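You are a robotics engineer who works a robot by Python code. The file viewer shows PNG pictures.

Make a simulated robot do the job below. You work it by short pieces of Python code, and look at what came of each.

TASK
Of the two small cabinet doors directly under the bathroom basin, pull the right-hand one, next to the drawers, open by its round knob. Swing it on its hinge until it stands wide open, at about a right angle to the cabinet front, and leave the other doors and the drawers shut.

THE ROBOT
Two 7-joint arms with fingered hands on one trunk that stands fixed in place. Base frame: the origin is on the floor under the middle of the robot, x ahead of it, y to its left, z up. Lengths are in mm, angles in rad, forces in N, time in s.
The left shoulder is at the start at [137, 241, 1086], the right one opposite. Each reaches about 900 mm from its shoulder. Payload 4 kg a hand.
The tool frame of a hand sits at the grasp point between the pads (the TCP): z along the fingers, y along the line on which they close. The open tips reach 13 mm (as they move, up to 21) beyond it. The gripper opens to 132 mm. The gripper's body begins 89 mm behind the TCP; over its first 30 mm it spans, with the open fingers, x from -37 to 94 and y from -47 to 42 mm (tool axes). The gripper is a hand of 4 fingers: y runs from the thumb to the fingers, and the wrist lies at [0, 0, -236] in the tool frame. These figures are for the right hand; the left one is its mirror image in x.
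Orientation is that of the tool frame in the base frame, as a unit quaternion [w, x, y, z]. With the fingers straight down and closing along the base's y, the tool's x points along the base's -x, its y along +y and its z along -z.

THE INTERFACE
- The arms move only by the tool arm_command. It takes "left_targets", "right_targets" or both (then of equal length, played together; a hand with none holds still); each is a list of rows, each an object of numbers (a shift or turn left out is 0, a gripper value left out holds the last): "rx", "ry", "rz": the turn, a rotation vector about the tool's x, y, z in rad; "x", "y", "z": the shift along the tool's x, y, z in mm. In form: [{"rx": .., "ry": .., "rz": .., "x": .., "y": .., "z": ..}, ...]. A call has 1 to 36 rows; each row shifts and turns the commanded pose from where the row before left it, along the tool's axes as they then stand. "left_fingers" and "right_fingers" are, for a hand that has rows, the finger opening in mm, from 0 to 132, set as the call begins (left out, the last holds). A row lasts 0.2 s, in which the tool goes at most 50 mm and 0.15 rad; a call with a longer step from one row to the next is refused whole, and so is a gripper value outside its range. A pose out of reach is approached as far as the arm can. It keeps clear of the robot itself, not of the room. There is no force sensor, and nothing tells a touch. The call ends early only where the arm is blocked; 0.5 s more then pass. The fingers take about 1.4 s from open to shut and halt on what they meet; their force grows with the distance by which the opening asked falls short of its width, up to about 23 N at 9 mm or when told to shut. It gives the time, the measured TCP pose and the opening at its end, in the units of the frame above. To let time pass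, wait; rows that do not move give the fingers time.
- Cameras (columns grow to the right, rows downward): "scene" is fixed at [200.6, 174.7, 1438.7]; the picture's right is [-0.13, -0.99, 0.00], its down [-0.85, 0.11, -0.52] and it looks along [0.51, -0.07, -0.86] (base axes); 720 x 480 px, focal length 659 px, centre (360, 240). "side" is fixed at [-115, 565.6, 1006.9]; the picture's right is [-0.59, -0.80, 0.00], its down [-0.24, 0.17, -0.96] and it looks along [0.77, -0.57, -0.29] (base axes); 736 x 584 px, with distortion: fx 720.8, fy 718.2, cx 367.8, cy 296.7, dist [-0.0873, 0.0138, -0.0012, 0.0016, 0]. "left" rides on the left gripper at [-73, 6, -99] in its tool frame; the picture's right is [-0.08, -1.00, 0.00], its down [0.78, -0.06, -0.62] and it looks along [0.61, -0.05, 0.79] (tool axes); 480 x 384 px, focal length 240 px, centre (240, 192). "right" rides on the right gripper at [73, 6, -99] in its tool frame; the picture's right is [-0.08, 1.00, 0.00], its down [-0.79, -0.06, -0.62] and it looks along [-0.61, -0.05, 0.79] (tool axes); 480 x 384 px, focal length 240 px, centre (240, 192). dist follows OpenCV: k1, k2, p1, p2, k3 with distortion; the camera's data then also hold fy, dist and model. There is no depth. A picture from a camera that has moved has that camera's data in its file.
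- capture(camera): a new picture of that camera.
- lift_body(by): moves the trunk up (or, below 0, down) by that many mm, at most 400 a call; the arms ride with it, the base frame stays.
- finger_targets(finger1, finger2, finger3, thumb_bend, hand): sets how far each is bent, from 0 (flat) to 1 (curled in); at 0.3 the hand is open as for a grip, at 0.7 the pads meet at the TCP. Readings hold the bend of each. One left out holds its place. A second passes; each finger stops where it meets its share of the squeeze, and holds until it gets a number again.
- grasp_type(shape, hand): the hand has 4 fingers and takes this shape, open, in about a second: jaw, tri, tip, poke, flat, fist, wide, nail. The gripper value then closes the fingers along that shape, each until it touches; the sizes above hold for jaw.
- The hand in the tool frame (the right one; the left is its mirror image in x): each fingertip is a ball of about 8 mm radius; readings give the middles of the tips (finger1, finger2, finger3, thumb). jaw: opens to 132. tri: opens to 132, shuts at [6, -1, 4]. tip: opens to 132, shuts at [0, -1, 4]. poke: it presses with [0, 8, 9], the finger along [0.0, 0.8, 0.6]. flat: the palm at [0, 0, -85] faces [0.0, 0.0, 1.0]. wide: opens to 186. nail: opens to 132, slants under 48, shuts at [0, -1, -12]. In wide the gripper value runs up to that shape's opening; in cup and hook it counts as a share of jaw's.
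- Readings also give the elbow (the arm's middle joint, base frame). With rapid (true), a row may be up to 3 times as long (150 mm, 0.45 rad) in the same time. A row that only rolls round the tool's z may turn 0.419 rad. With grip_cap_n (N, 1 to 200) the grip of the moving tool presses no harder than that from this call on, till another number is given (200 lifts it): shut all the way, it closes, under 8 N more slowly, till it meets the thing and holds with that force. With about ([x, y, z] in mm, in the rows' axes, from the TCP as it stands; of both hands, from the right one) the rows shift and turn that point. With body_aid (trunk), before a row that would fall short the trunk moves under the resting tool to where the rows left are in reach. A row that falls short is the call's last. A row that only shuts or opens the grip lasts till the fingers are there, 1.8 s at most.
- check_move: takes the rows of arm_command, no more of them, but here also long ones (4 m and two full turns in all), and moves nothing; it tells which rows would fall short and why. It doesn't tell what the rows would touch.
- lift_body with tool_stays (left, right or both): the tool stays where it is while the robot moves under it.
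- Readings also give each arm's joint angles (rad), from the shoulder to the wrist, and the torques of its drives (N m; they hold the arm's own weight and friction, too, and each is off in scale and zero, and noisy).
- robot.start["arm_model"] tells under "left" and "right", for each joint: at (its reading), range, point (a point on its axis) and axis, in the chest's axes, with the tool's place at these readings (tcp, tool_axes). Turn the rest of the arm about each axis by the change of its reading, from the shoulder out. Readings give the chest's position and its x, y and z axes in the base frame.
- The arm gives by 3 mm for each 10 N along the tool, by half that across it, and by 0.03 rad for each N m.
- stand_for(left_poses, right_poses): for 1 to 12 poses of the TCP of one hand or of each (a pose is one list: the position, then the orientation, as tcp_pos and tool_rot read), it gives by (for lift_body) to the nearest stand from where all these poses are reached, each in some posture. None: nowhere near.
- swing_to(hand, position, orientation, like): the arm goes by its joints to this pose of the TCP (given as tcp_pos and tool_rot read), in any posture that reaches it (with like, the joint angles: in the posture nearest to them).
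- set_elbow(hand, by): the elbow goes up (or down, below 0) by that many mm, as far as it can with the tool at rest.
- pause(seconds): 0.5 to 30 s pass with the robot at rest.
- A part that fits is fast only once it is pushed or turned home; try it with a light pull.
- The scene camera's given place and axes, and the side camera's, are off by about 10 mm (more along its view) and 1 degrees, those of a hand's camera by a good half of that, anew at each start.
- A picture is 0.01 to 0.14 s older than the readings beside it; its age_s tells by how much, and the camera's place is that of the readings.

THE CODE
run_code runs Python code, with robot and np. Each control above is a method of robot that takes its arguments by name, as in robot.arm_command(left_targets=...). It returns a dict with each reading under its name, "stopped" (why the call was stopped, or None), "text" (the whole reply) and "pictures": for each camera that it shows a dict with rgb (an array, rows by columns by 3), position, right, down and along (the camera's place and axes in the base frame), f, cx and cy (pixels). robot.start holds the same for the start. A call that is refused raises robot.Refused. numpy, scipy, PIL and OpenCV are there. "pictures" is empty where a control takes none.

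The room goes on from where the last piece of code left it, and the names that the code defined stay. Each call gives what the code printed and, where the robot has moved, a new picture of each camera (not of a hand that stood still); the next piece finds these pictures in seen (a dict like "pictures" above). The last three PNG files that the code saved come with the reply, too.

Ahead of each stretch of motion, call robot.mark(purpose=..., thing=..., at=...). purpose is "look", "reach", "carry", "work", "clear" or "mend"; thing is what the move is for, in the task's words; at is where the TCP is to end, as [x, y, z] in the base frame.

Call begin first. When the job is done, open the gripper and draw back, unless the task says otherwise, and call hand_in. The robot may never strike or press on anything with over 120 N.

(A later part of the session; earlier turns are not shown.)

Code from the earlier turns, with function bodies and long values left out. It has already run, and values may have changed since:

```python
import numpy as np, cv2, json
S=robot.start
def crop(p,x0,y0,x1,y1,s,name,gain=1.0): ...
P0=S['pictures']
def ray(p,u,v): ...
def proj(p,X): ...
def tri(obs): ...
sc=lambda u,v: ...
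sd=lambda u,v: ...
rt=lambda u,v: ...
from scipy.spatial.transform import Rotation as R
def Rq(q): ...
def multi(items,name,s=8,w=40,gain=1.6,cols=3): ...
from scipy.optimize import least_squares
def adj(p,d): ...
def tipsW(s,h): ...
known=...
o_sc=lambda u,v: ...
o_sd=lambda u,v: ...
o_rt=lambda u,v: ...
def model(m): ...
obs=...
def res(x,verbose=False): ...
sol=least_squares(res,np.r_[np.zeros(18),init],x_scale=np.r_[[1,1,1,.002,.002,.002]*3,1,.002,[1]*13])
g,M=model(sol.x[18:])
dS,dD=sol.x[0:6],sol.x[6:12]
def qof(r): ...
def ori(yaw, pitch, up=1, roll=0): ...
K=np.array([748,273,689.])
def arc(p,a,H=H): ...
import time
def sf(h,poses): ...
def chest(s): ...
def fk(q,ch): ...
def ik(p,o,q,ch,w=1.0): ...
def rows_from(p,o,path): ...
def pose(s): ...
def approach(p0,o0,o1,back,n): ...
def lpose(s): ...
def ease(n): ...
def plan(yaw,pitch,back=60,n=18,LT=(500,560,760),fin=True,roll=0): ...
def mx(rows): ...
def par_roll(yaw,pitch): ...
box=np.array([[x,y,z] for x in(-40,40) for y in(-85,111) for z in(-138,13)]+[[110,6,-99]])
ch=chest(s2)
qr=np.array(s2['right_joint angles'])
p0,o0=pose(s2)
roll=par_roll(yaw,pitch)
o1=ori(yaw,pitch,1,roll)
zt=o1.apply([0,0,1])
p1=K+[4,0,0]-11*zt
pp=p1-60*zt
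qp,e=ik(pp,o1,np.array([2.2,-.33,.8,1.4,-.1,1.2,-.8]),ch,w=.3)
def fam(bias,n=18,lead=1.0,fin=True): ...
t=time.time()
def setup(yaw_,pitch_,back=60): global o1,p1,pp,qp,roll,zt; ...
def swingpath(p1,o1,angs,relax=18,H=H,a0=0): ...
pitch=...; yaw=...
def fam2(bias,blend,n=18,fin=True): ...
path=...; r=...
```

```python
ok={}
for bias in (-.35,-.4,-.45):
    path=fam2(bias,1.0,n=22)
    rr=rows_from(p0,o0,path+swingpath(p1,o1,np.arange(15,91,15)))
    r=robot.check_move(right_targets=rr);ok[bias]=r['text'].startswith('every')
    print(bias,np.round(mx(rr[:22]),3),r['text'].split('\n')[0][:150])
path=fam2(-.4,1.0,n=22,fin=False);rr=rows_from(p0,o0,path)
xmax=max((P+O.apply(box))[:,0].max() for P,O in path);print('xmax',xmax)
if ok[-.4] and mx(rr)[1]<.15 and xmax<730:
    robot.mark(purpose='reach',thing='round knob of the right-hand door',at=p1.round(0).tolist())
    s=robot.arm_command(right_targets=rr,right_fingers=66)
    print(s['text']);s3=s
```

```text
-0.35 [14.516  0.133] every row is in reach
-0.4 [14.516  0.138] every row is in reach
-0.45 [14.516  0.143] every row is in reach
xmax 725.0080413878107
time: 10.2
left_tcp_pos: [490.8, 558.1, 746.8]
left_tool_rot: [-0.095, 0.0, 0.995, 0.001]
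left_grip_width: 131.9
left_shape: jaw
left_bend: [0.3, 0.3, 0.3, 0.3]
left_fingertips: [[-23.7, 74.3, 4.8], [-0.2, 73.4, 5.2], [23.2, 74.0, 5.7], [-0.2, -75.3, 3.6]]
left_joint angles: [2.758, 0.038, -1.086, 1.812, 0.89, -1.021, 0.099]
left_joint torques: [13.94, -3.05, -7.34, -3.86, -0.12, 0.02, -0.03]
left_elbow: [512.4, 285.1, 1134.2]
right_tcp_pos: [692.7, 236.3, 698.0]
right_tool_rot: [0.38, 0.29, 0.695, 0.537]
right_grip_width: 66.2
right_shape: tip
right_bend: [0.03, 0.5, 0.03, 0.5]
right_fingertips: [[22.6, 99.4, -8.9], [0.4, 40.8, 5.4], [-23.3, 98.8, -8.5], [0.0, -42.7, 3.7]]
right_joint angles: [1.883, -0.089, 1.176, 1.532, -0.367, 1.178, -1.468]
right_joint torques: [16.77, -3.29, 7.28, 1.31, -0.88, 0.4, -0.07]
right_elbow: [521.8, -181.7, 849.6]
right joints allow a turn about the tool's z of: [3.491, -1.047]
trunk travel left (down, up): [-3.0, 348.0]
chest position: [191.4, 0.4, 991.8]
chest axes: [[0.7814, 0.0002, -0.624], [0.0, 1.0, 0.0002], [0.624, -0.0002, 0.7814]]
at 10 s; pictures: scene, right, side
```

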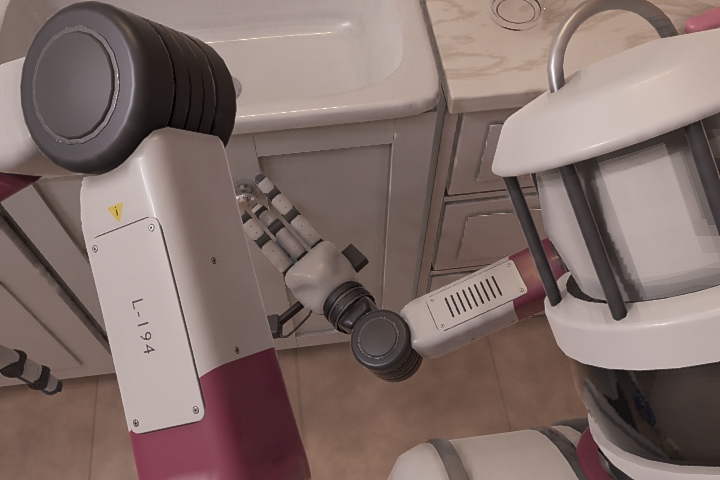

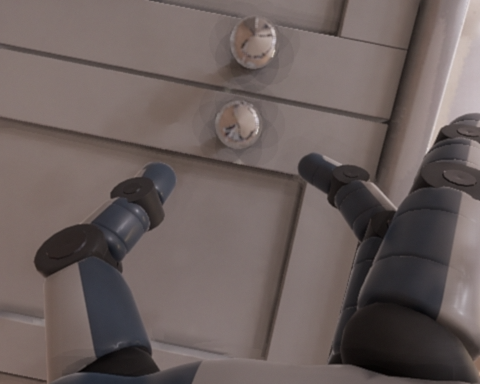

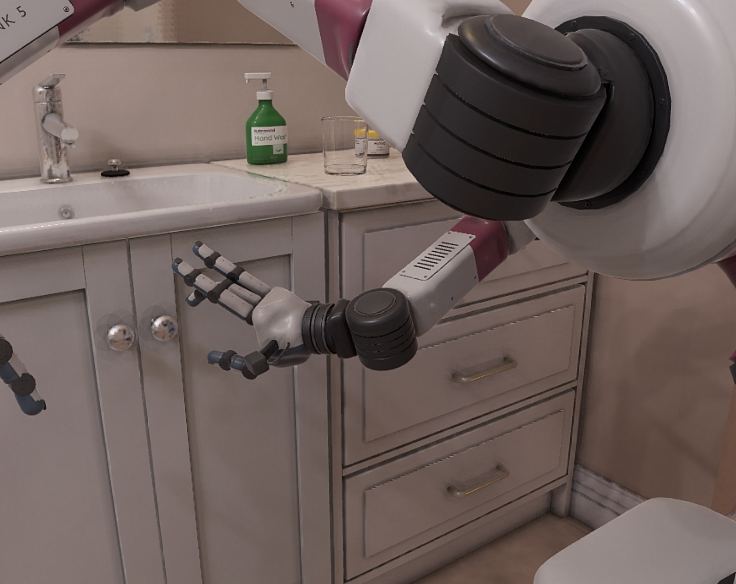

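```python
P3=dict(seen)
print({k:(v['position'],v['along']) for k,v in P3.items()})
multi([(P3['right'],238,124),(P3['right'],253,43),(P3['right'],160,182),(P3['right'],315,172),(P3['right'],298,190),(P3['right'],385,120)],'a.png',s=7,w=35)
multi([(P3['side'],195,275),(P3['side'],215,355),(P3['scene'],255,200),(P3['right'],268,350),(P3['right'],345,35),(P3['right'],405,50)],'b.png',s=7,w=35)
T3=tipsW(s3,'right')
for X in T3: print(X.round(1),proj(P3['right'],X).round(1),proj(adj(P3['side'],dD),X).round(1),proj(adj(P3['scene'],dS),X).round(1))
for k in ['knobR','knobL','panTL','panTR','doorTL','LpanTR']: print(k,proj(P3['right'],M[k]).round(1))
```

```text
{'scene': (array([ 200.6,  174.7, 1438.7]), array([ 0.5122, -0.0658, -0.8564])), 'right': (array([569. , 243.5, 700.5]), array([ 0.995 , -0.0978, -0.0186])), 'left': (array([581.1, 563.7, 829. ]), array([-0.7521, -0.046 , -0.6575])), 'side': (array([-115. ,  565.6, 1006.9]), array([ 0.7689, -0.5675, -0.2944]))}
[672.5 275.3 790.4] [480.3 135.6] [177.8 265.4] [231.4 204.4]
[696.8 249.9 736.6] [319.1 171.1] [193.2 300. ] [257.7 210.7]
[697.7 238.1 799.7] [431.6 216.2] [198.2 249. ] [260.5 179.8]
[696.  227.4 656.2] [162.  183.3] [214.4 356.4] [281.6 241.9]
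knobR [241.9 127.2]
knobL [257.7  45.5]
panTL [311.3 181.5]
panTR [267.4 376.1]
doorTL [394.1 125.2]
LpanTR [343.7  38.1]
at 10 s; pictures: a.png, b.png
```

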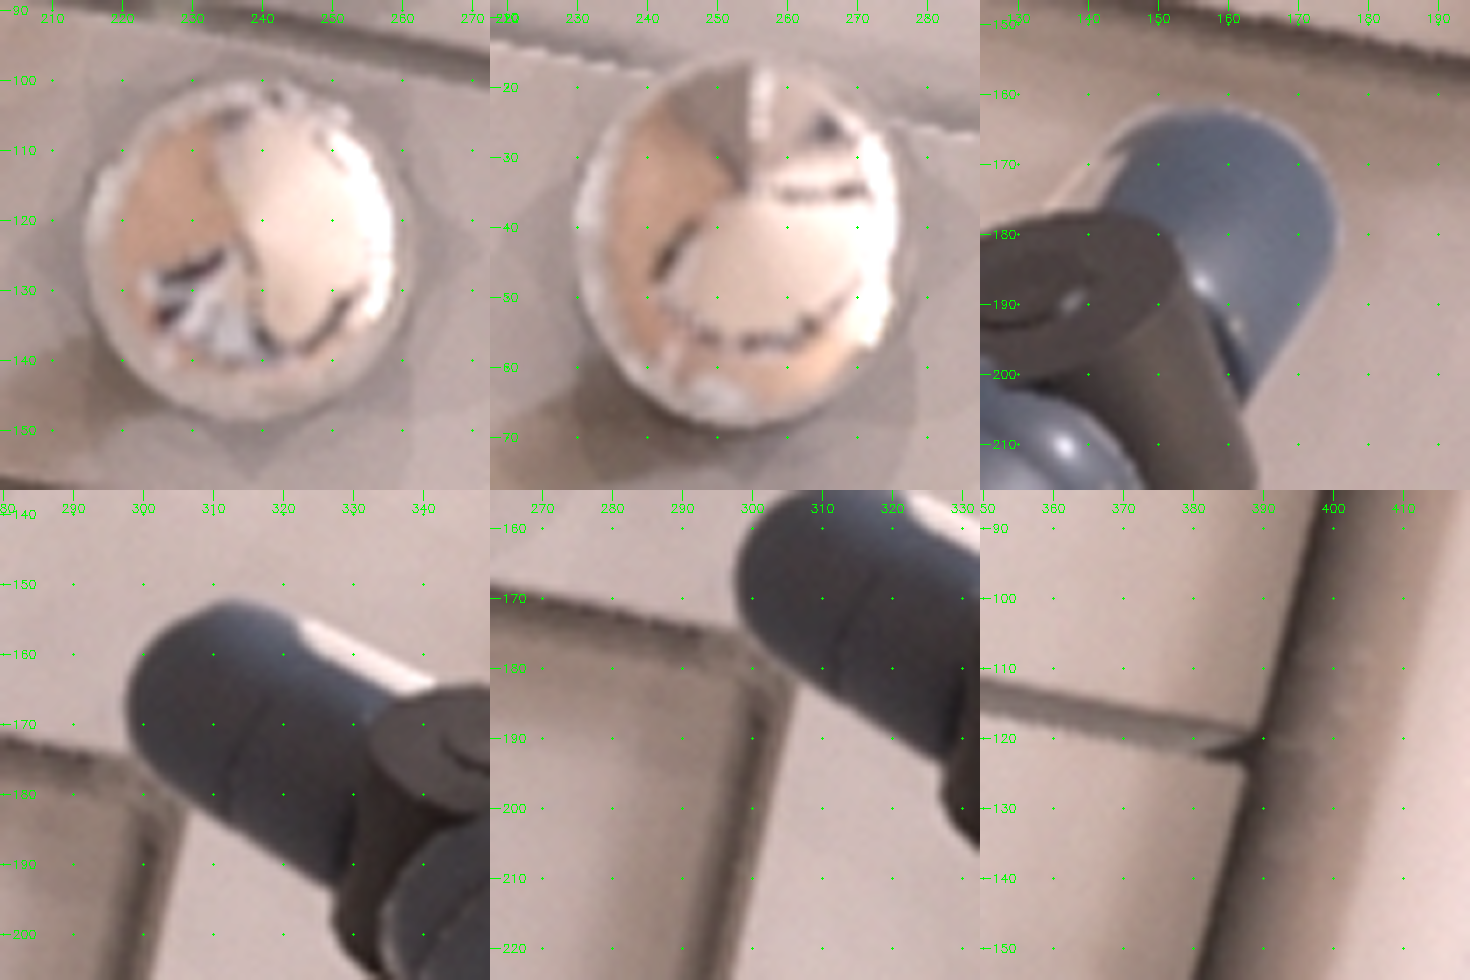

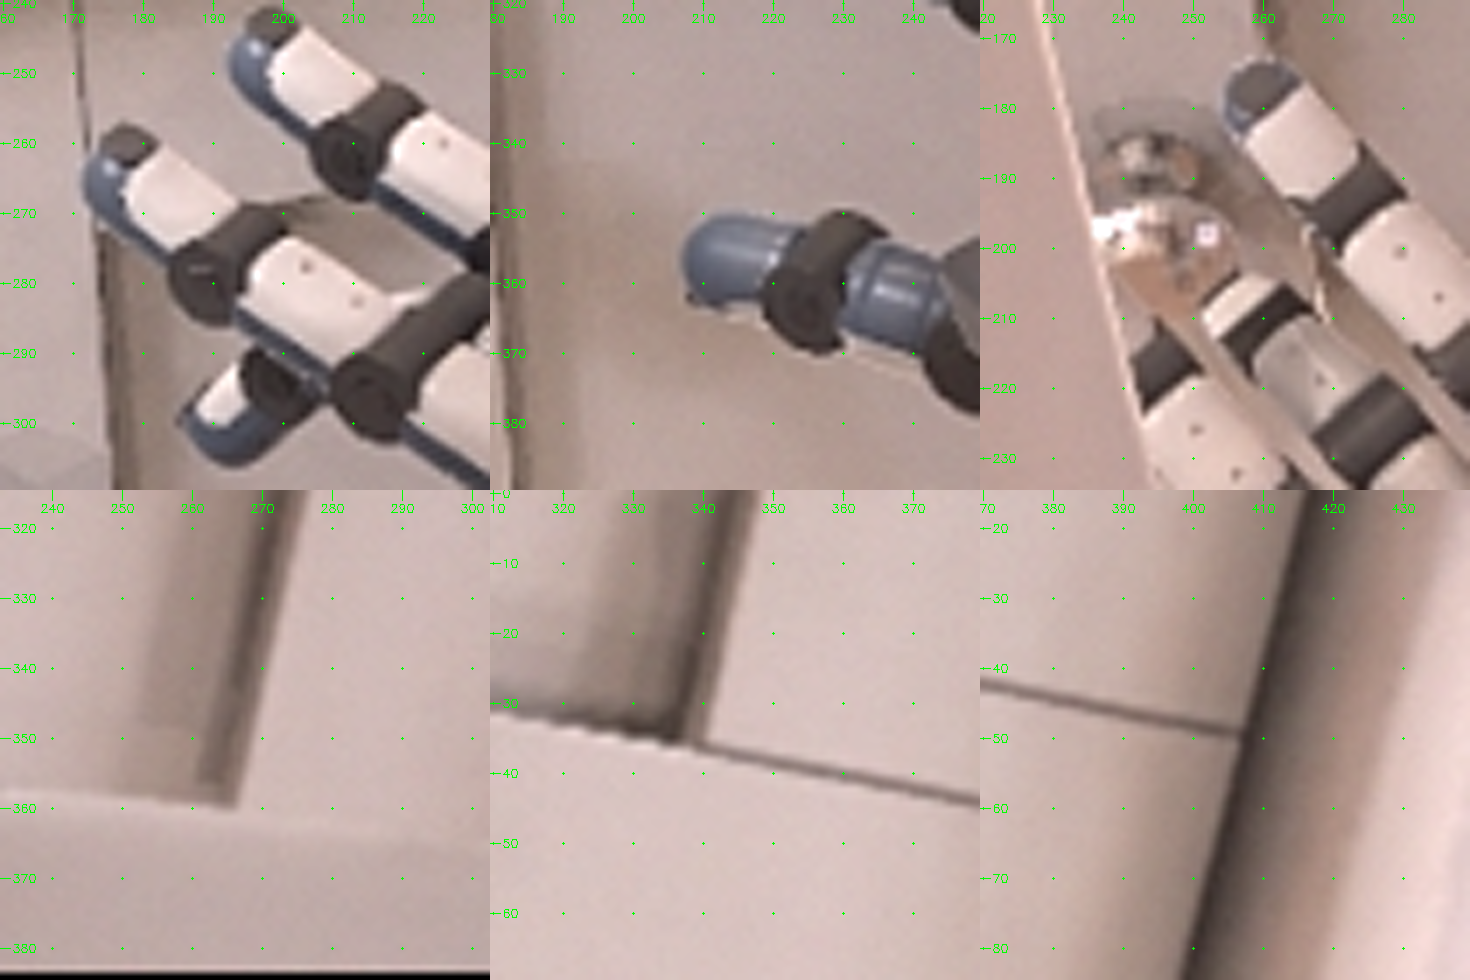

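```python
def adjh(p,d,Rt):
    return adj(p,np.r_[Rt.apply(d[:3]),Rt.apply(d[3:6])])
Rt0=Rq(S['right_tool_rot']);Rt3=Rq(s3['right_tool_rot'])
known2=known+[('side',T3[0],(177.7,265)),('side',T3[1],(193,299.8)),('side',T3[2],(198,248)),('side',T3[3],(213.5,356.5)),('scene',T3[2],(260.3,179)),
 ('r3',T3[1],(312.7,167.2)),('r3',T3[3],(159,178.5))]
obs2={k:list(v) for k,v in obs.items()}
obs2['knobR']+=[('r3',(238,124.3))];obs2['knobL']+=[('r3',(253.5,42.3))];obs2['panTL']+=[('r3',(307,177))];obs2['doorTL']+=[('r3',(389,121))];obs2['LpanTR']+=[('r3',(340,36))];obs2['panTR']+=[('r3',(266,360))]
def camsof(x): return {'scene':adj(P0['scene'],x[0:6]),'side':adj(P0['side'],x[6:12]),'right':adjh(P0['right'],x[12:18],Rt0),'r3':adjh(P3['right'],x[12:18],Rt3)}
def res2(x,verbose=False):
    cams=camsof(x);g,M=model(x[18:]); r=[]
    for c,X,uv in known2:
        e=proj(cams[c],X)-uv; r+=list(e/(1.0 if c!='r3' else 1.5))
        if verbose: print(c,e.round(1))
    for k,os in obs2.items():
        for c,uv in os:
            e=proj(cams[c],M[k])-uv; r+=list(e/1.0)
            if verbose: print(k,c,e.round(1))
    for i,(a,b) in enumerate([(8,.012),(8,.012),(4,.008)]):
        r+=list(x[6*i:6*i+3]/a)+list(x[6*i+3:6*i+6]/b)
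    return np.array(r)
x0=sol.x.copy();x0[12:18]=0
sol2=least_squares(res2,x0,x_scale=np.r_[[1,1,1,.002,.002,.002]*3,1,.002,[1]*13],loss='soft_l1')
res2(sol2.x,True);print(sol2.x[:18].reshape(3,6).round(4))
g,M=model(sol2.x[18:])
print({k:round(v,3) for k,v in g.items()})
for k,v in M.items(): print(k,v.round(1))
crop(P3['right'],120,240,400,384,4,'a.png',1.5)
```

```text
scene [ 0.5 -0.9]
scene [ 0.4 -0.2]
scene [0.4 1.3]
scene [-1.6  0.4]
scene [-1.1 -0.5]
side [-0.4 -0.5]
side [ 0.3 -0.1]
side [0.8 0.8]
side [-0.4  0.5]
side [-1.2 -0.5]
side [ 0.1 -0.1]
side [0.1 0.5]
side [0.1 0.4]
side [0.1 1.2]
side [0.9 0.1]
scene [0.2 1. ]
r3 [-0.3 -0.5]
r3 [ 1.3 -0.1]
knobR scene [ 0.4 -0.1]
knobR side [0.1 0.1]
knobR r3 [-0.  -0.3]
knobL scene [-0.   0.1]
knobL side [-0.2  0. ]
knobL r3 [0.2 0.1]
panTL scene [-0. -0.]
panTL side [-0.2 -0.1]
panTL r3 [ 0.1 -0. ]
panTR scene [-0.3  0.1]
panTR side [-0.3 -0.4]
panTR right [1. 1.]
panTR r3 [-2.2  3.3]
doorTR scene [ 0.5 -0.7]
doorTR side [ 0.1 -0.2]
doorTR right [ 1.  -0.9]
doorBR scene [ 0.1 -0.7]
doorBR right [-0.  -0.4]
doorBL scene [-0.3 -0.1]
doorBL right [-0.4 -1.1]
panBL scene [ 0.3 -0. ]
panBL right [-0.2 -0.1]
panBR scene [-0.1  0.5]
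panBR right [1.6 2.7]
LpanTR scene [-0.1  0.2]
LpanTR side [ 0.9 -0.3]
LpanTR r3 [-0.1 -0.4]
doorTL side [-0.7 -1. ]
doorTL r3 [-0.8  0.2]
[[ 3.9740e+00  3.3259e+00  6.6690e-01 -1.0000e-04 -1.2100e-02  2.3000e-03]
 [ 3.5905e+00  7.4191e+00 -7.8480e-01  3.1000e-03  4.6000e-03  4.8000e-03]
 [ 2.6699e+00  3.5220e-01 -3.4476e+00 -1.0100e-02 -2.2100e-02 -9.3000e-03]]
{'x0': np.float64(772.462), 'yaw': np.float64(0.004), 'yR': np.float64(7.481), 'yG': np.float64(301.835), 'ypR': np.float64(64.545), 'ypL': np.float64(243.852), 'zT': np.float64(809.476), 'zpT': np.float64(754.518), 'zpB': np.float64(162.607), 'zB': np.float64(105.112), 'kx': np.float64(23.0), 'kyR': np.float64(272.382), 'kyL': np.float64(330.489), 'kz': np.float64(689.338), 'ylp': np.float64(358.918)}
knobR [748.5 272.3 689.3]
knobL [748.3 330.4 689.3]
panTL [771.6 243.9 754.5]
panTR [772.2  64.5 754.5]
doorTR [772.4   7.5 809.5]
doorBR [772.4   7.5 105.1]
doorBL [771.4 301.8 105.1]
panBL [771.6 243.9 162.6]
panBR [772.2  64.5 162.6]
LpanTR [771.2 358.9 754.5]
doorTL [771.4 301.8 809.5]
at 10 s; pictures: a.png
```

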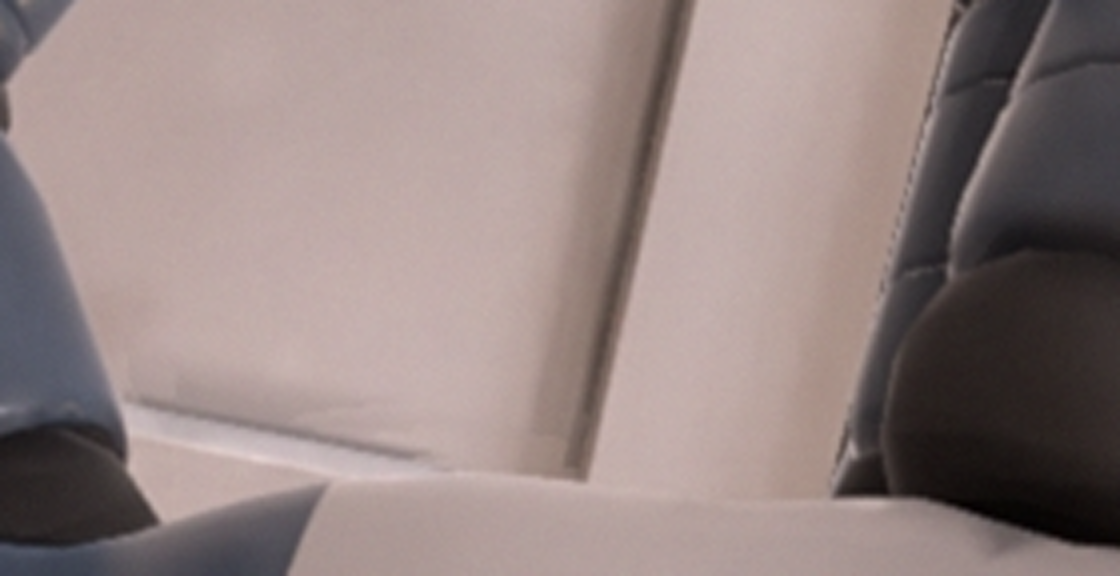

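```python
obs2['panTR']=obs2['panTR'][:-1]
sol2=least_squares(res2,sol2.x,x_scale=np.r_[[1,1,1,.002,.002,.002]*3,1,.002,[1]*13],loss='soft_l1')
print(np.abs(res2(sol2.x)).max());print(sol2.x[:18].reshape(3,6).round(4))
g,M=model(sol2.x[18:]);sig=np.sqrt(np.diag(np.linalg.inv(sol2.jac.T@sol2.jac)))
print({k:(round(float(v),3),round(float(e),3)) for (k,v),e in zip(g.items(),sig[18:])})
K=M['knobR'].copy();print(K,M['doorTR'],M['doorTL'])
dS,dD,dR=sol2.x[:6],sol2.x[6:12],sol2.x[12:18]
p3,o3=pose(s3)
C=K+[4,0,0];p1=C-o1.apply([0,0,4.5]);print(p1,o3.inv().apply(p1-p3))
path=[(p3+(p1-p3)*t,o1) for t in (.25,.52,.76,.92,1)]
H=np.array([778,12,K[2]])
rr=rows_from(p3,o3,path+swingpath(p1,o1,np.arange(7.5,91,7.5),H=H))
print(robot.check_move(right_targets=rr)['text'])
for ex in ([4,0,0],[0,5,0]):
    print(robot.check_move(right_targets=rows_from(p3,o3,path+[(p1+ex,o1)]))['text'][:200])
```

```text
2.6786373745537304
[[ 6.8217e+00  3.6056e+00  2.5651e+00  3.0000e-04 -6.8000e-03  9.0000e-04]
 [ 5.2407e+00  8.6815e+00  8.2710e-01  3.2000e-03  7.2000e-03  2.6000e-03]
 [ 1.3532e+00  6.5760e-01 -2.6059e+00 -7.8000e-03 -1.6500e-02 -1.1700e-02]]
{'x0': (770.587, 1.598), 'yaw': (0.0, 0.005), 'yR': (7.471, 1.252), 'yG': (302.072, 1.036), 'ypR': (63.606, 1.176), 'ypL': (244.164, 0.863), 'zT': (808.586, 0.939), 'zpT': (753.778, 0.729), 'zpB': (155.159, 7.034), 'zB': (97.325, 7.561), 'kx': (23.405, 1.353), 'kyR': (272.215, 0.777), 'kyL': (329.898, 0.867), 'kz': (689.318, 0.763), 'ylp': (358.649, 0.963)}
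[747.12250346 272.20936558 689.31843444] [770.58572794   7.47074938 808.58649241] [770.52113402 302.07169093 808.58649241]
[747.34342618 269.84793601 689.94471339] [-0.70500347  0.49089686 64.61824563]
every row is in reach
right fingertips at the last pose, as now bent (base frame): [[471.0, -35.0, 783.0], [504.0, -15.0, 730.0], [515.0, -23.0, 793.0], [526.0, -17.0, 649.0]]
every row is in reach
right fingertips at the last pose, as now bent (base frame): [[731.0, 309.0, 782.0], [756.0, 282.0, 728.0], [756.0, 271.0, 791.0], [754.0, 260.0, 648.0]]
every row is in reach
right fingertips at the last pose, as now bent (base frame): [[727.0, 314.0, 783.0], [752.0, 287.0, 728.0], [752.0, 276.0, 791.0], [750.0, 265.0, 648.0]]
at 10 s; pictures: scene, side
```

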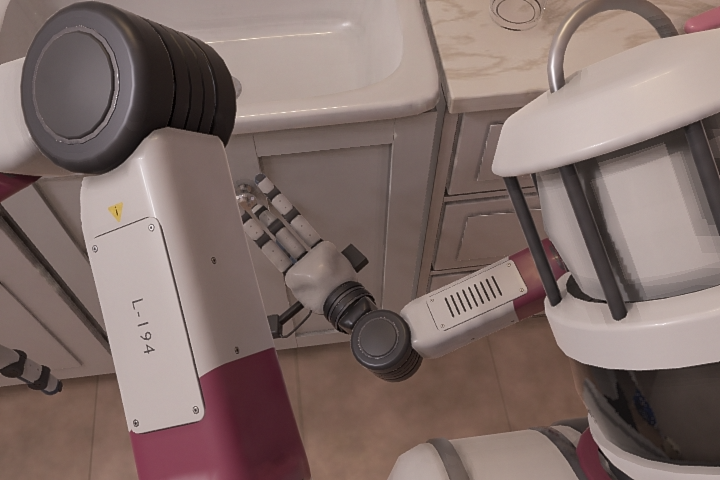

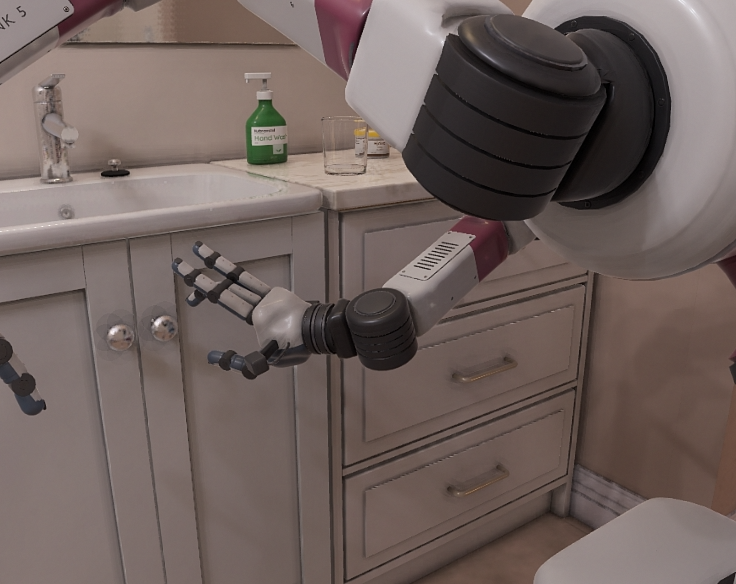

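```python
robot.mark(purpose='reach',thing='round knob of the right-hand door',at=p1.round(0).tolist())
s=robot.arm_command(right_targets=rows_from(p3,o3,path),right_fingers=54)
s4=s;print(s['text'])
P4=s['pictures']
T4=tipsW(s4,'right');print(T4.round(1))
cr=adjh(P4['right'],dR,pose(s4)[1])
print('knob pred',proj(cr,K),[proj(cr,X).round(1) for X in T4],[proj(adj(P4['side'],dD),X).round(1) for X in T4])
crop(P4['right'],120,90,380,290,4,'a.png',1.4)
crop(P4['side'],100,230,260,390,6,'b.png',1.4)
```

```text
time: 11.6
left_tcp_pos: [490.8, 558.3, 746.5]
left_tool_rot: [-0.095, 0.0, 0.995, 0.001]
left_grip_width: 131.9
left_shape: jaw
left_bend: [0.3, 0.3, 0.3, 0.3]
left_fingertips: [[-23.7, 74.3, 4.8], [-0.2, 73.4, 5.2], [23.2, 74.0, 5.7], [-0.2, -75.3, 3.6]]
left_joint angles: [2.752, 0.04, -1.084, 1.81, 0.892, -1.019, 0.101]
left_joint torques: [14.31, -3.43, -7.37, -3.83, -0.08, 0.06, -0.05]
left_elbow: [511.1, 277.8, 1137.1]
right_tcp_pos: [747.1, 269.2, 690.0]
right_tool_rot: [0.376, 0.293, 0.698, 0.535]
right_grip_width: 53.4
right_shape: tip
right_bend: [0.02, 0.54, 0.01, 0.54]
right_fingertips: [[22.8, 101.4, -10.1], [-0.3, 34.1, 5.0], [-23.5, 102.1, -12.2], [0.4, -37.8, 4.1]]
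right_joint angles: [1.869, -0.195, 1.201, 1.227, -0.356, 0.976, -1.419]
right_joint torques: [18.34, -3.31, 6.34, 0.63, -0.81, 0.45, -0.04]
right_elbow: [513.8, -146.2, 852.2]
right joints allow a turn about the tool's z of: [2.618, -0.524]
trunk travel left (down, up): [-3.0, 348.0]
chest position: [191.1, 0.5, 993.5]
chest axes: [[0.7831, 0.0, -0.6219], [0.0, 1.0, 0.0], [0.6219, 0.0, 0.7831]]
[[726.9 308.4 784.7]
 [751.7 280.3 722.3]
 [750.4 269.9 795.4]
 [750.1 262.  652.8]]
Traceback (most recent call last):
  File "code21", line 7, in <module>
    cr=adjh(P4['right'],dR,pose(s4)[1])
            ~~^^^^^^^^^
KeyError: 'right'
at 12 s; pictures: scene, right, side
```

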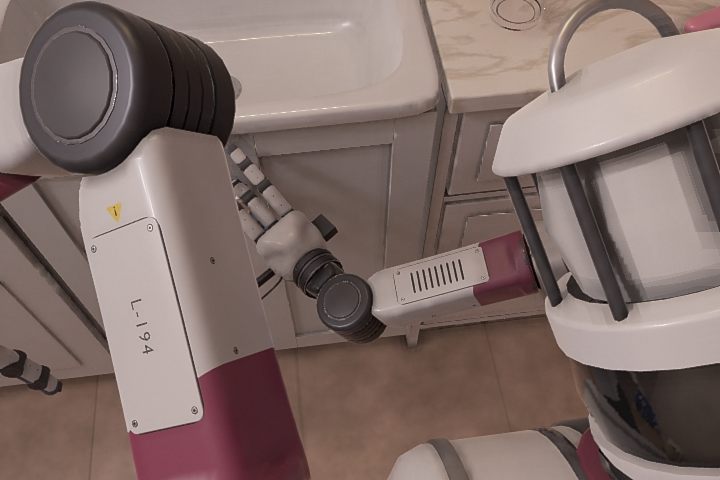

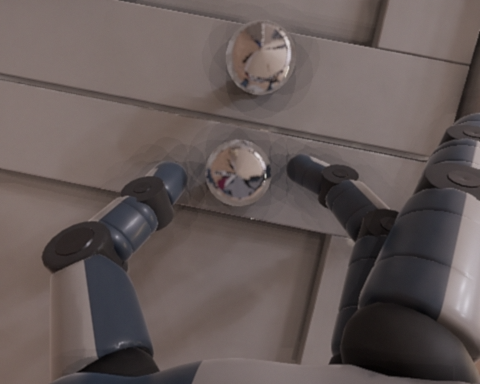

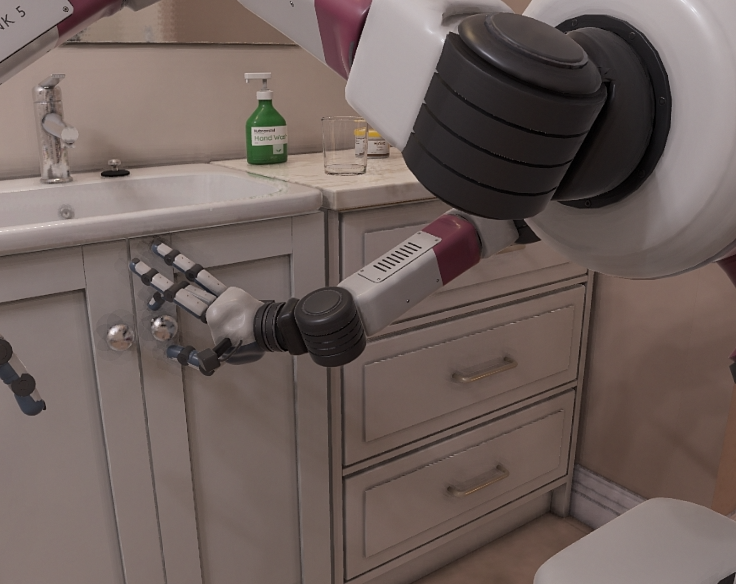

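```python
P4=dict(seen)
cr=adjh(P4['right'],dR,pose(s4)[1]);cr3=adjh(P3['right'],dR,Rt3)
print('knob pred',proj(cr,K),proj(cr,M['knobL']),[proj(cr,X).round(1) for X in T4],[proj(adj(P4['side'],dD),X).round(1) for X in T4])
multi([(P4['right'],238,173),(P4['right'],260,58),(P4['side'],162,328)],'a.png',s=6,w=42)
```

```text
knob pred [236.46675731 172.25757596] [259.17730758  58.03481754] [array([474.4, 133.6]), array([300.1, 169.4]), array([431.1, 215.9]), array([166.9, 177.3])] [array([134.8, 264.6]), array([154.3, 304.2]), array([157.6, 247.7]), array([172.8, 351.8])]
at 12 s; pictures: a.png
```

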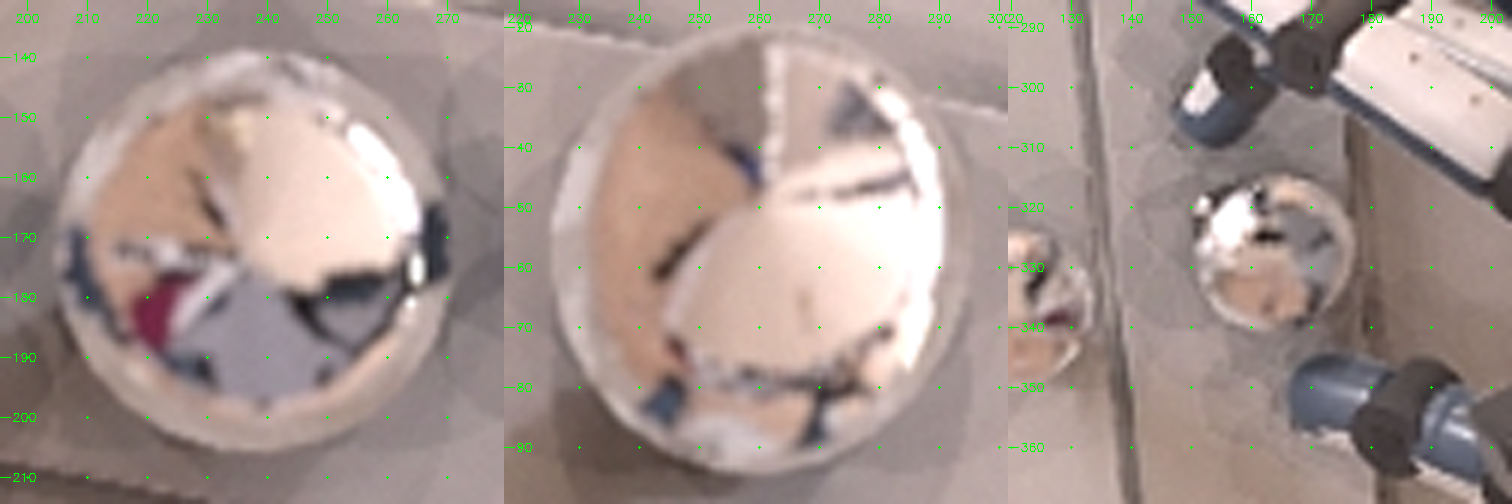

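```python
robot.mark(purpose='reach',thing='round knob of the right-hand door',at=p1.round(0).tolist())
s=robot.arm_command(right_targets=[{'x':0}],right_fingers=0)
s5=s;print(s['text']);print(tipsW(s5,'right').round(1))
```

```text
time: 13.5
left_tcp_pos: [490.7, 558.3, 746.5]
left_tool_rot: [-0.095, 0.0, 0.995, 0.001]
left_grip_width: 131.9
left_shape: jaw
left_bend: [0.3, 0.3, 0.3, 0.3]
left_fingertips: [[-23.7, 74.3, 4.8], [-0.2, 73.4, 5.2], [23.2, 74.0, 5.7], [-0.2, -75.3, 3.6]]
left_joint angles: [2.752, 0.04, -1.084, 1.81, 0.892, -1.019, 0.101]
left_joint torques: [14.03, -4.09, -7.14, -3.75, -0.08, 0.07, -0.1]
left_elbow: [511.1, 277.8, 1137.1]
right_tcp_pos: [747.3, 268.9, 690.2]
right_tool_rot: [0.378, 0.292, 0.697, 0.535]
right_grip_width: 29.7
right_shape: tip
right_bend: [0.14, 0.61, 0.12, 0.61]
right_fingertips: [[23.0, 90.8, -2.9], [0.5, 23.2, 4.8], [-23.1, 92.3, -3.3], [-0.4, -22.8, 2.7]]
right_joint angles: [1.869, -0.195, 1.201, 1.229, -0.358, 0.976, -1.419]
right_joint torques: [17.55, -4.29, 6.1, 0.58, -0.82, 0.36, 0.04]
right_elbow: [511.1, -149.2, 849.8]
right joints allow a turn about the tool's z of: [2.618, -0.524]
trunk travel left (down, up): [-3.0, 348.0]
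chest position: [191.1, 0.5, 993.5]
chest axes: [[0.7831, 0.0, -0.6218], [0.0, 1.0, 0.0], [0.6218, 0.0, 0.7831]]
[[732.6 309.4 773.4]
 [751.1 277.8 711.8]
 [757.3 272.2 784.8]
 [749.7 264.1 667.9]]
at 13 s; pictures: scene, right, side
```

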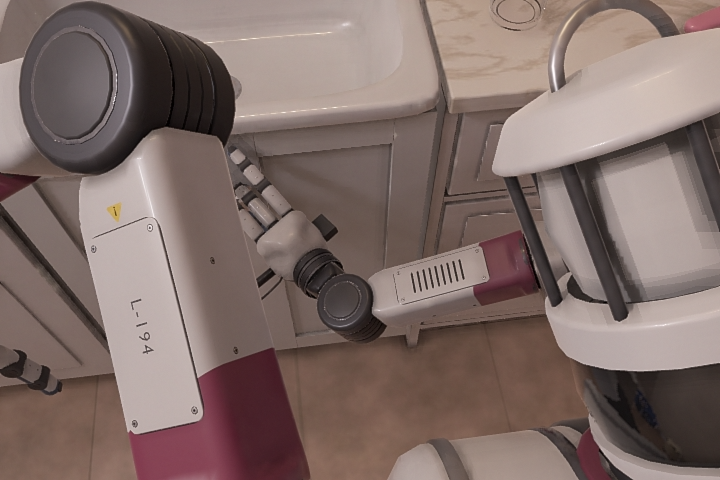

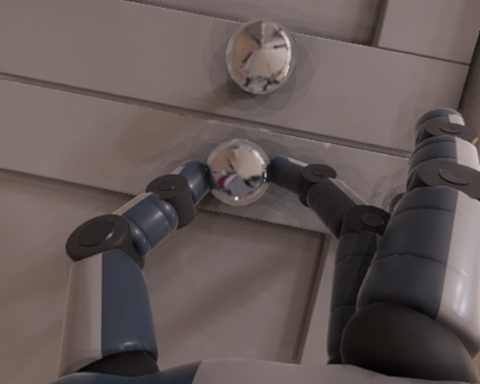

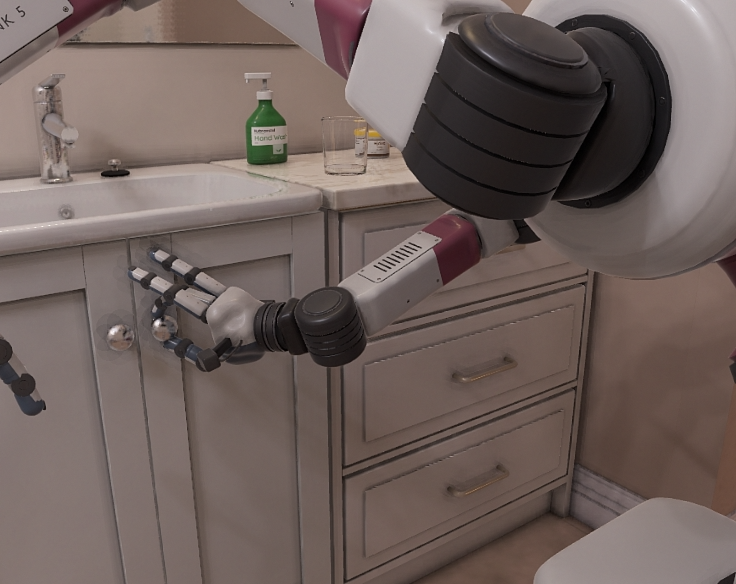

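```python
P5=dict(seen)
p5,o5=pose(s5)
H=np.array([776,11,K[2]])
C5=p5+o5.apply([0,0,4])
def sw(a,H,relax=18):
    u=np.clip((a-10)/70,0,1);u=u*u*(3-2*u)
    O=R.from_euler('z',a,degrees=True)*o5*R.from_euler('y',-relax*u,degrees=True)
    return arc(C5,a,H)-O.apply([0,0,4]),O
angs=[1,3,6,10,14.5,19,23.5,28,32,35]
path=[sw(a,H) for a in angs];rr=rows_from(p5,o5,path)
r=robot.check_move(right_targets=rr);print(mx(rr),r['text'])
if r['text'].startswith('every'):
    robot.mark(purpose='work',thing='right-hand door, by its round knob',at=sw(90,H)[0].round(0).tolist())
    s=robot.arm_command(right_targets=rr);s6=s;print(s['text']);print('aim',path[-1][0].round(1))
```

```text
(np.float64(20.421510013364752), np.float64(0.07494332521235615)) every row is in reach
right fingertips at the last pose, as now bent (base frame): [[569.0, 233.0, 773.0], [603.0, 215.0, 712.0], [609.0, 213.0, 784.0], [608.0, 204.0, 668.0]]
time: 15.9
left_tcp_pos: [490.3, 558.2, 746.3]
left_tool_rot: [-0.095, 0.0, 0.995, 0.001]
left_grip_width: 131.9
left_shape: jaw
left_bend: [0.3, 0.3, 0.3, 0.3]
left_fingertips: [[-23.7, 74.3, 4.8], [-0.2, 73.4, 5.2], [23.2, 74.0, 5.7], [-0.2, -75.3, 3.6]]
left_joint angles: [2.756, 0.04, -1.086, 1.812, 0.892, -1.019, 0.099]
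left_joint torques: [14.71, -4.12, -7.28, -3.24, -0.05, 0.12, -0.07]
left_elbow: [510.2, 285.9, 1134.0]
right_tcp_pos: [601.4, 205.7, 690.6]
right_tool_rot: [0.234, 0.097, 0.743, 0.619]
right_grip_width: 29.4
right_shape: tip
right_bend: [0.16, 0.61, 0.19, 0.61]
right_fingertips: [[23.5, 86.6, -0.4], [0.5, 23.2, 4.8], [-23.3, 84.8, 1.1], [-0.4, -22.8, 2.7]]
right_joint angles: [1.946, 0.19, 1.066, 1.815, -0.763, 0.763, -1.29]
right_joint torques: [16.81, 1.61, 6.21, 0.27, -0.24, 0.93, 0.03]
right_elbow: [532.4, -282.2, 863.7]
right joints allow a turn about the tool's z of: [6.283, -2.094]
trunk travel left (down, up): [-3.0, 348.0]
chest position: [191.2, 0.6, 993.0]
chest axes: [[0.7821, 0.0, -0.6232], [-0.0001, 1.0, -0.0001], [0.6232, 0.0001, 0.7821]]
aim [604.2 205.9 690.1]
at 16 s; pictures: scene, right, side
```

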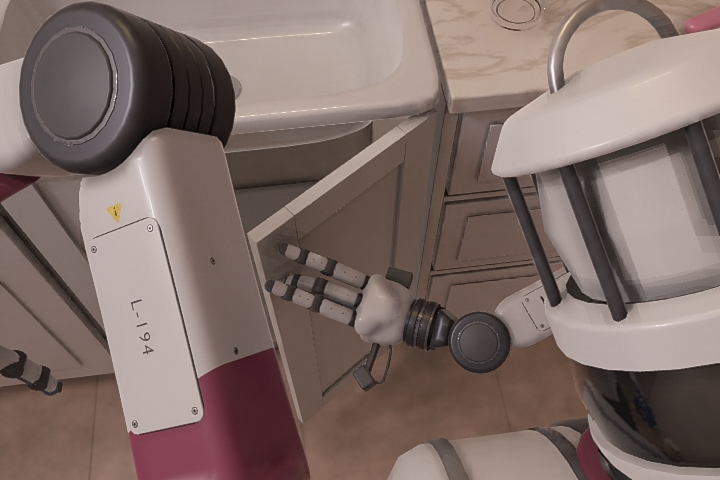

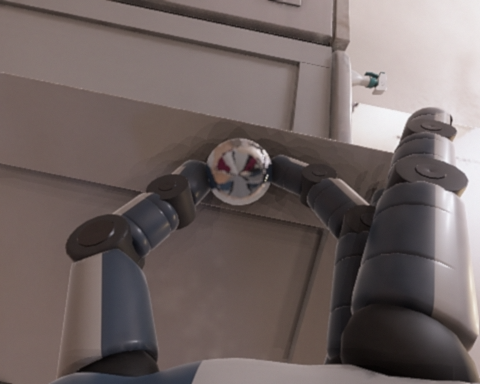

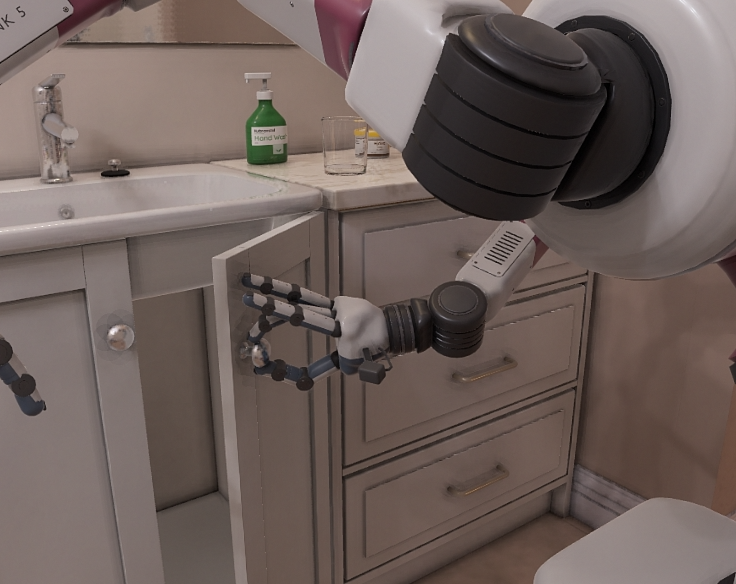

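```python
P6=dict(seen)
multi([(P6['scene'],262,235),(P6['scene'],420,125),(P6['scene'],300,410),(P6['side'],225,260),(P6['side'],312,218),(P6['right'],239,172)],'a.png',s=7,w=35)
cs=adj(P0['scene'],dS);cd=adj(P0['side'],dD)
def onz(p,u,v,z):
    o,d=ray(p,u,v);return o+d*(z-o[2])/d[2]
print(Rq(s6['right_tool_rot']).inv()*path[-1][1], (path[-1][1]*Rq(s6['right_tool_rot']).inv()).as_rotvec())
```

```text
Rotation.from_matrix(array([[ 9.99999100e-01, -1.31881813e-03, -2.47640920e-04],
                            [ 1.31928580e-03,  9.99997329e-01,  1.89789339e-03],
                            [ 2.45137282e-04, -1.89821839e-03,  9.99998168e-01]])) [2.30766410e-03 2.77376422e-04 3.13100940e-05]
at 16 s; pictures: a.png
```

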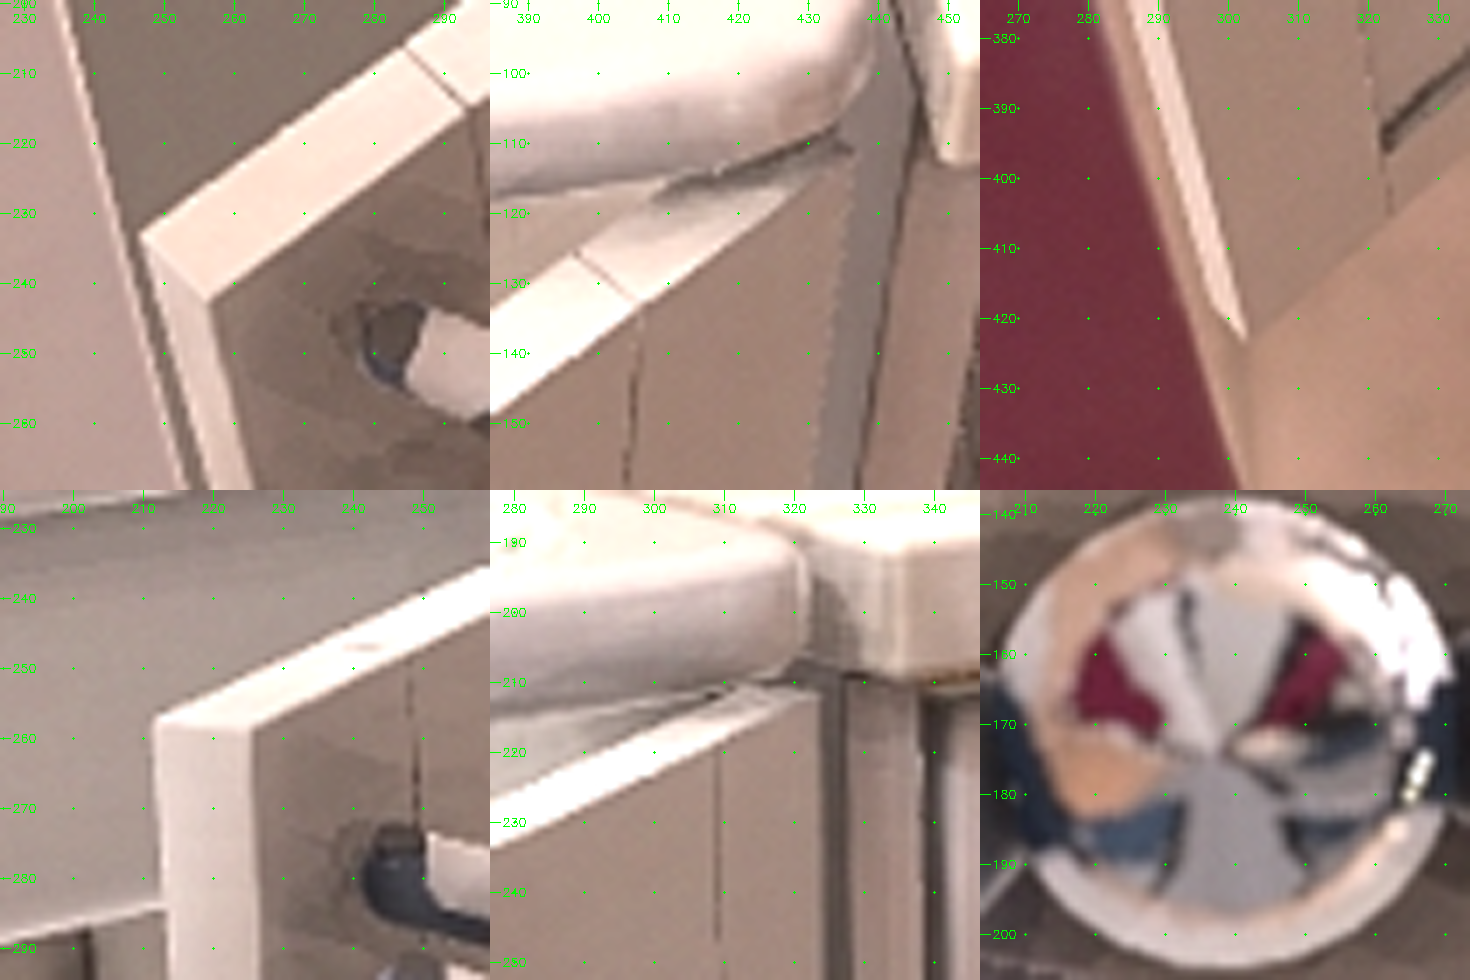

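```python
F,e=tri([(cs,256.3,232.5),(cd,225.5,258.3)]);B,e2=tri([(cs,246.5,223),(cd,211.5,257.3)]);Hc,e3=tri([(cs,436.5,111.7),(cd,323.5,212)])
print(F.round(1),e,B.round(1),e2,Hc.round(1),e3,M['doorTR'].round(1),np.linalg.norm(F-Hc))
a6=np.degrees(np.arctan2(-(F-Hc)[0],(F-Hc)[1]));print('angle',a6)
p6,o6=pose(s6);C6=p6+o6.apply([0,0,4])
for Hh in ([770.6,7.5],[772,7.5],[774,9],[776,11]):
    Hh=np.r_[Hh,K[2]];v5=C5-Hh;v6=C6-Hh
    print(Hh,np.linalg.norm(v5[:2]).round(1),np.linalg.norm(v6[:2]).round(1),np.degrees(np.arctan2(-v6[0],v6[1])-np.arctan2(-v5[0],v5[1])).round(1))
```

```text
[615.6 243.  806.7] [3.0, 3.0] [630.  253.5 806.5] [3.0, 3.0] [770.4   8.6 807.9] [0.1, 0.1] [770.6   7.5 808.6] 280.95076255313194
angle 33.44020880016075
[770.6          7.5        689.31843444] 264.3 262.1 35.4
[772.           7.5        689.31843444] 264.4 263.0 35.3
[774.           9.         689.31843444] 263.0 263.1 35.4
[776.          11.         689.31843444] 261.2 262.9 35.5
at 16 s; pictures: none, as the robot has not moved
```

```python
F,e=tri([(cs,256.5,242.6),(cd,225.5,258.4)]);B,e2=tri([(cs,246.5,233),(cd,211.5,257.3)])
print(F.round(1),e,B.round(1),e2,np.linalg.norm(F-Hc))
a6=np.degrees(np.arctan2(-(F-Hc)[0],(F-Hc)[1]));print('angle',a6)
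H=np.array([771.5,8,K[2]])
# go on from the commanded pose; blend onto the arc about the measured hinge
pc,oc=path[-1]
angs=[37,40.5,45,50,55,60,65,70,75,80,84.5,88,90]
path2=[]
for i,a in enumerate(angs):
    P,O=sw(a,H);w=max(0,1-(i+1)/3)
    path2.append((P+w*(pc-sw(35,H)[0]),O))
print(sw(35,H)[0].round(1),p6,pc.round(1),path2[-1][0].round(1))
rr=rows_from(pc,oc,path2);print(mx(rr))
Pe,Oe=path2[-1]
r=robot.check_move(right_targets=rr+[{'z':-35},{'z':-35}]);print(r['text'])
q=np.array(s6['right_joint angles']);ch=chest(s6)
for P,O in path2[::3]:
    q,e=ik(P,O,q,ch);J=fk(q,ch)[2];print(P.round(0),q.round(2),J[3].round(0),J[5].round(0))
```

```text
[603.2 245.7 808.5] [0.0, 0.0] [617.3 256.3 808.5] [0.1, 0.1] 290.17793293762435
angle 35.19366150152859
[601.7 208.  690.1] [601.4 205.7 690.6] [604.2 205.9 690.1] [509.5 -16.7 689.9]
(np.float64(22.96496001587178), np.float64(0.08284927659553201))
every row is in reach
right fingertips at the last pose, as now bent (base frame): [[482.0, -90.0, 774.0], [519.0, -79.0, 717.0], [526.0, -77.0, 783.0], [531.0, -82.0, 674.0]]
[596. 201. 690.] [ 1.95  0.22  1.06  1.83 -0.8   0.74 -1.27] [ 528. -288.  866.] [491.  -9. 718.]
[555. 157. 690.] [ 1.95  0.37  1.02  1.95 -1.06  0.64 -1.14] [ 517. -340.  870.] [480. -66. 713.]
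[524.  96. 690.] [ 2.08  0.49  0.83  2.01 -1.54  0.64 -0.73] [ 513. -382.  910.] [ 489. -137.  708.]
[509.  29. 690.] [ 2.3   0.46  0.52  1.94 -1.98  0.88 -0.28] [ 522. -381.  972.] [ 527. -206.  706.]
[509. -17. 690.] [ 2.38  0.42  0.38  1.82 -2.21  1.09 -0.08] [ 526. -370.  996.] [ 568. -245.  706.]
at 16 s; pictures: scene, side
```

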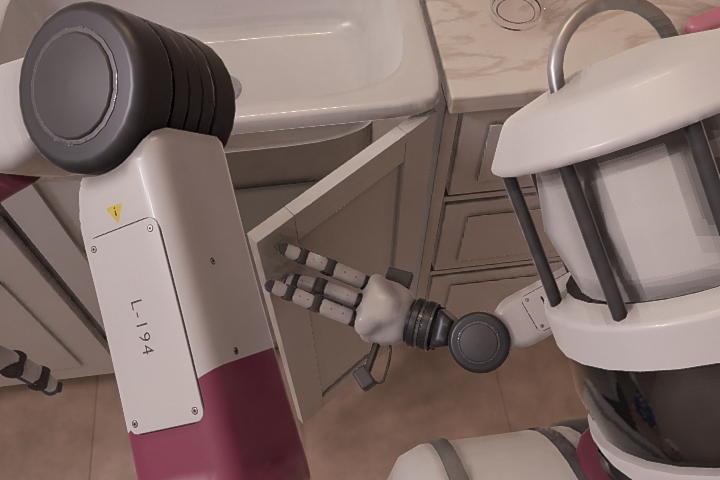

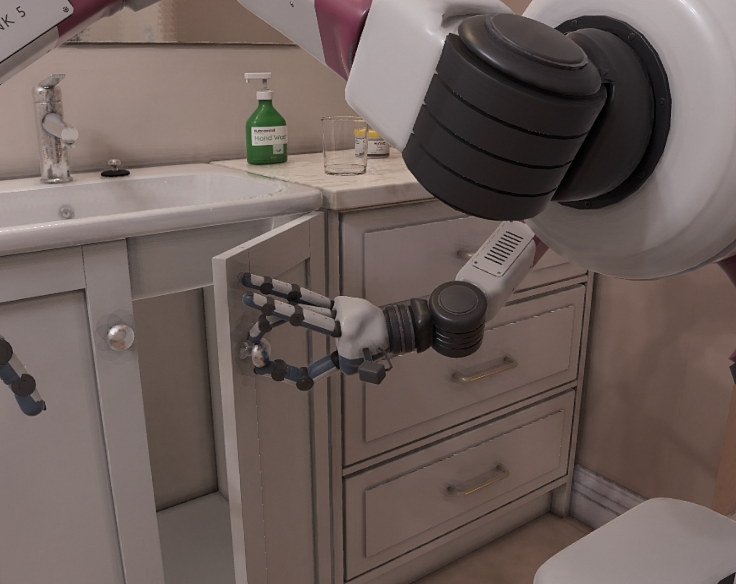

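```python
H=np.array([772.3,8,K[2]])
angs=[37,40.5,45,50,55,60,65,70,75,80,84,87.5,89.5]
path2=[]
for i,a in enumerate(angs):
    P,O=sw(a,H);w=max(0,1-(i+1)/3)
    path2.append((P+w*(pc-sw(35,H)[0]),O))
rr=rows_from(pc,oc,path2)
robot.mark(purpose='work',thing='right-hand door, by its round knob',at=path2[-1][0].round(0).tolist())
s=robot.arm_command(right_targets=rr);s7=s;print(s['text']);print('aim',path2[-1][0].round(1))
```

```text
time: 18.9
left_tcp_pos: [490.5, 558.1, 746.4]
left_tool_rot: [-0.095, 0.0, 0.995, 0.001]
left_grip_width: 131.9
left_shape: jaw
left_bend: [0.3, 0.3, 0.3, 0.3]
left_fingertips: [[-23.7, 74.3, 4.8], [-0.2, 73.4, 5.2], [23.2, 74.0, 5.7], [-0.2, -75.3, 3.6]]
left_joint angles: [2.754, 0.04, -1.084, 1.812, 0.892, -1.019, 0.099]
left_joint torques: [13.72, -2.89, -7.15, -4.08, -0.07, 0.1, -0.05]
left_elbow: [513.9, 283.3, 1135.2]
right_tcp_pos: [510.3, -16.8, 691.1]
right_tool_rot: [0.002, -0.178, 0.71, 0.682]
right_grip_width: 29.3
right_shape: tip
right_bend: [0.16, 0.62, 0.19, 0.61]
right_fingertips: [[23.5, 86.6, -0.4], [0.0, 22.2, 4.7], [-23.3, 84.8, 1.1], [-0.1, -23.7, 3.2]]
right_joint angles: [2.311, 0.553, 0.532, 1.831, -2.37, 0.963, 0.028]
right_joint torques: [17.36, 0.03, 4.57, -0.04, 0.29, 0.86, 0.01]
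right_elbow: [511.7, -407.2, 974.0]
right joints allow a turn about the tool's z of: [3.316, -3.316]
trunk travel left (down, up): [-3.0, 348.0]
chest position: [191.1, 0.4, 993.4]
chest axes: [[0.7829, 0.0001, -0.6221], [0.0, 1.0, 0.0001], [0.6221, -0.0001, 0.7829]]
aim [510.1 -15.2 689.9]
at 19 s; pictures: scene, right, side
```

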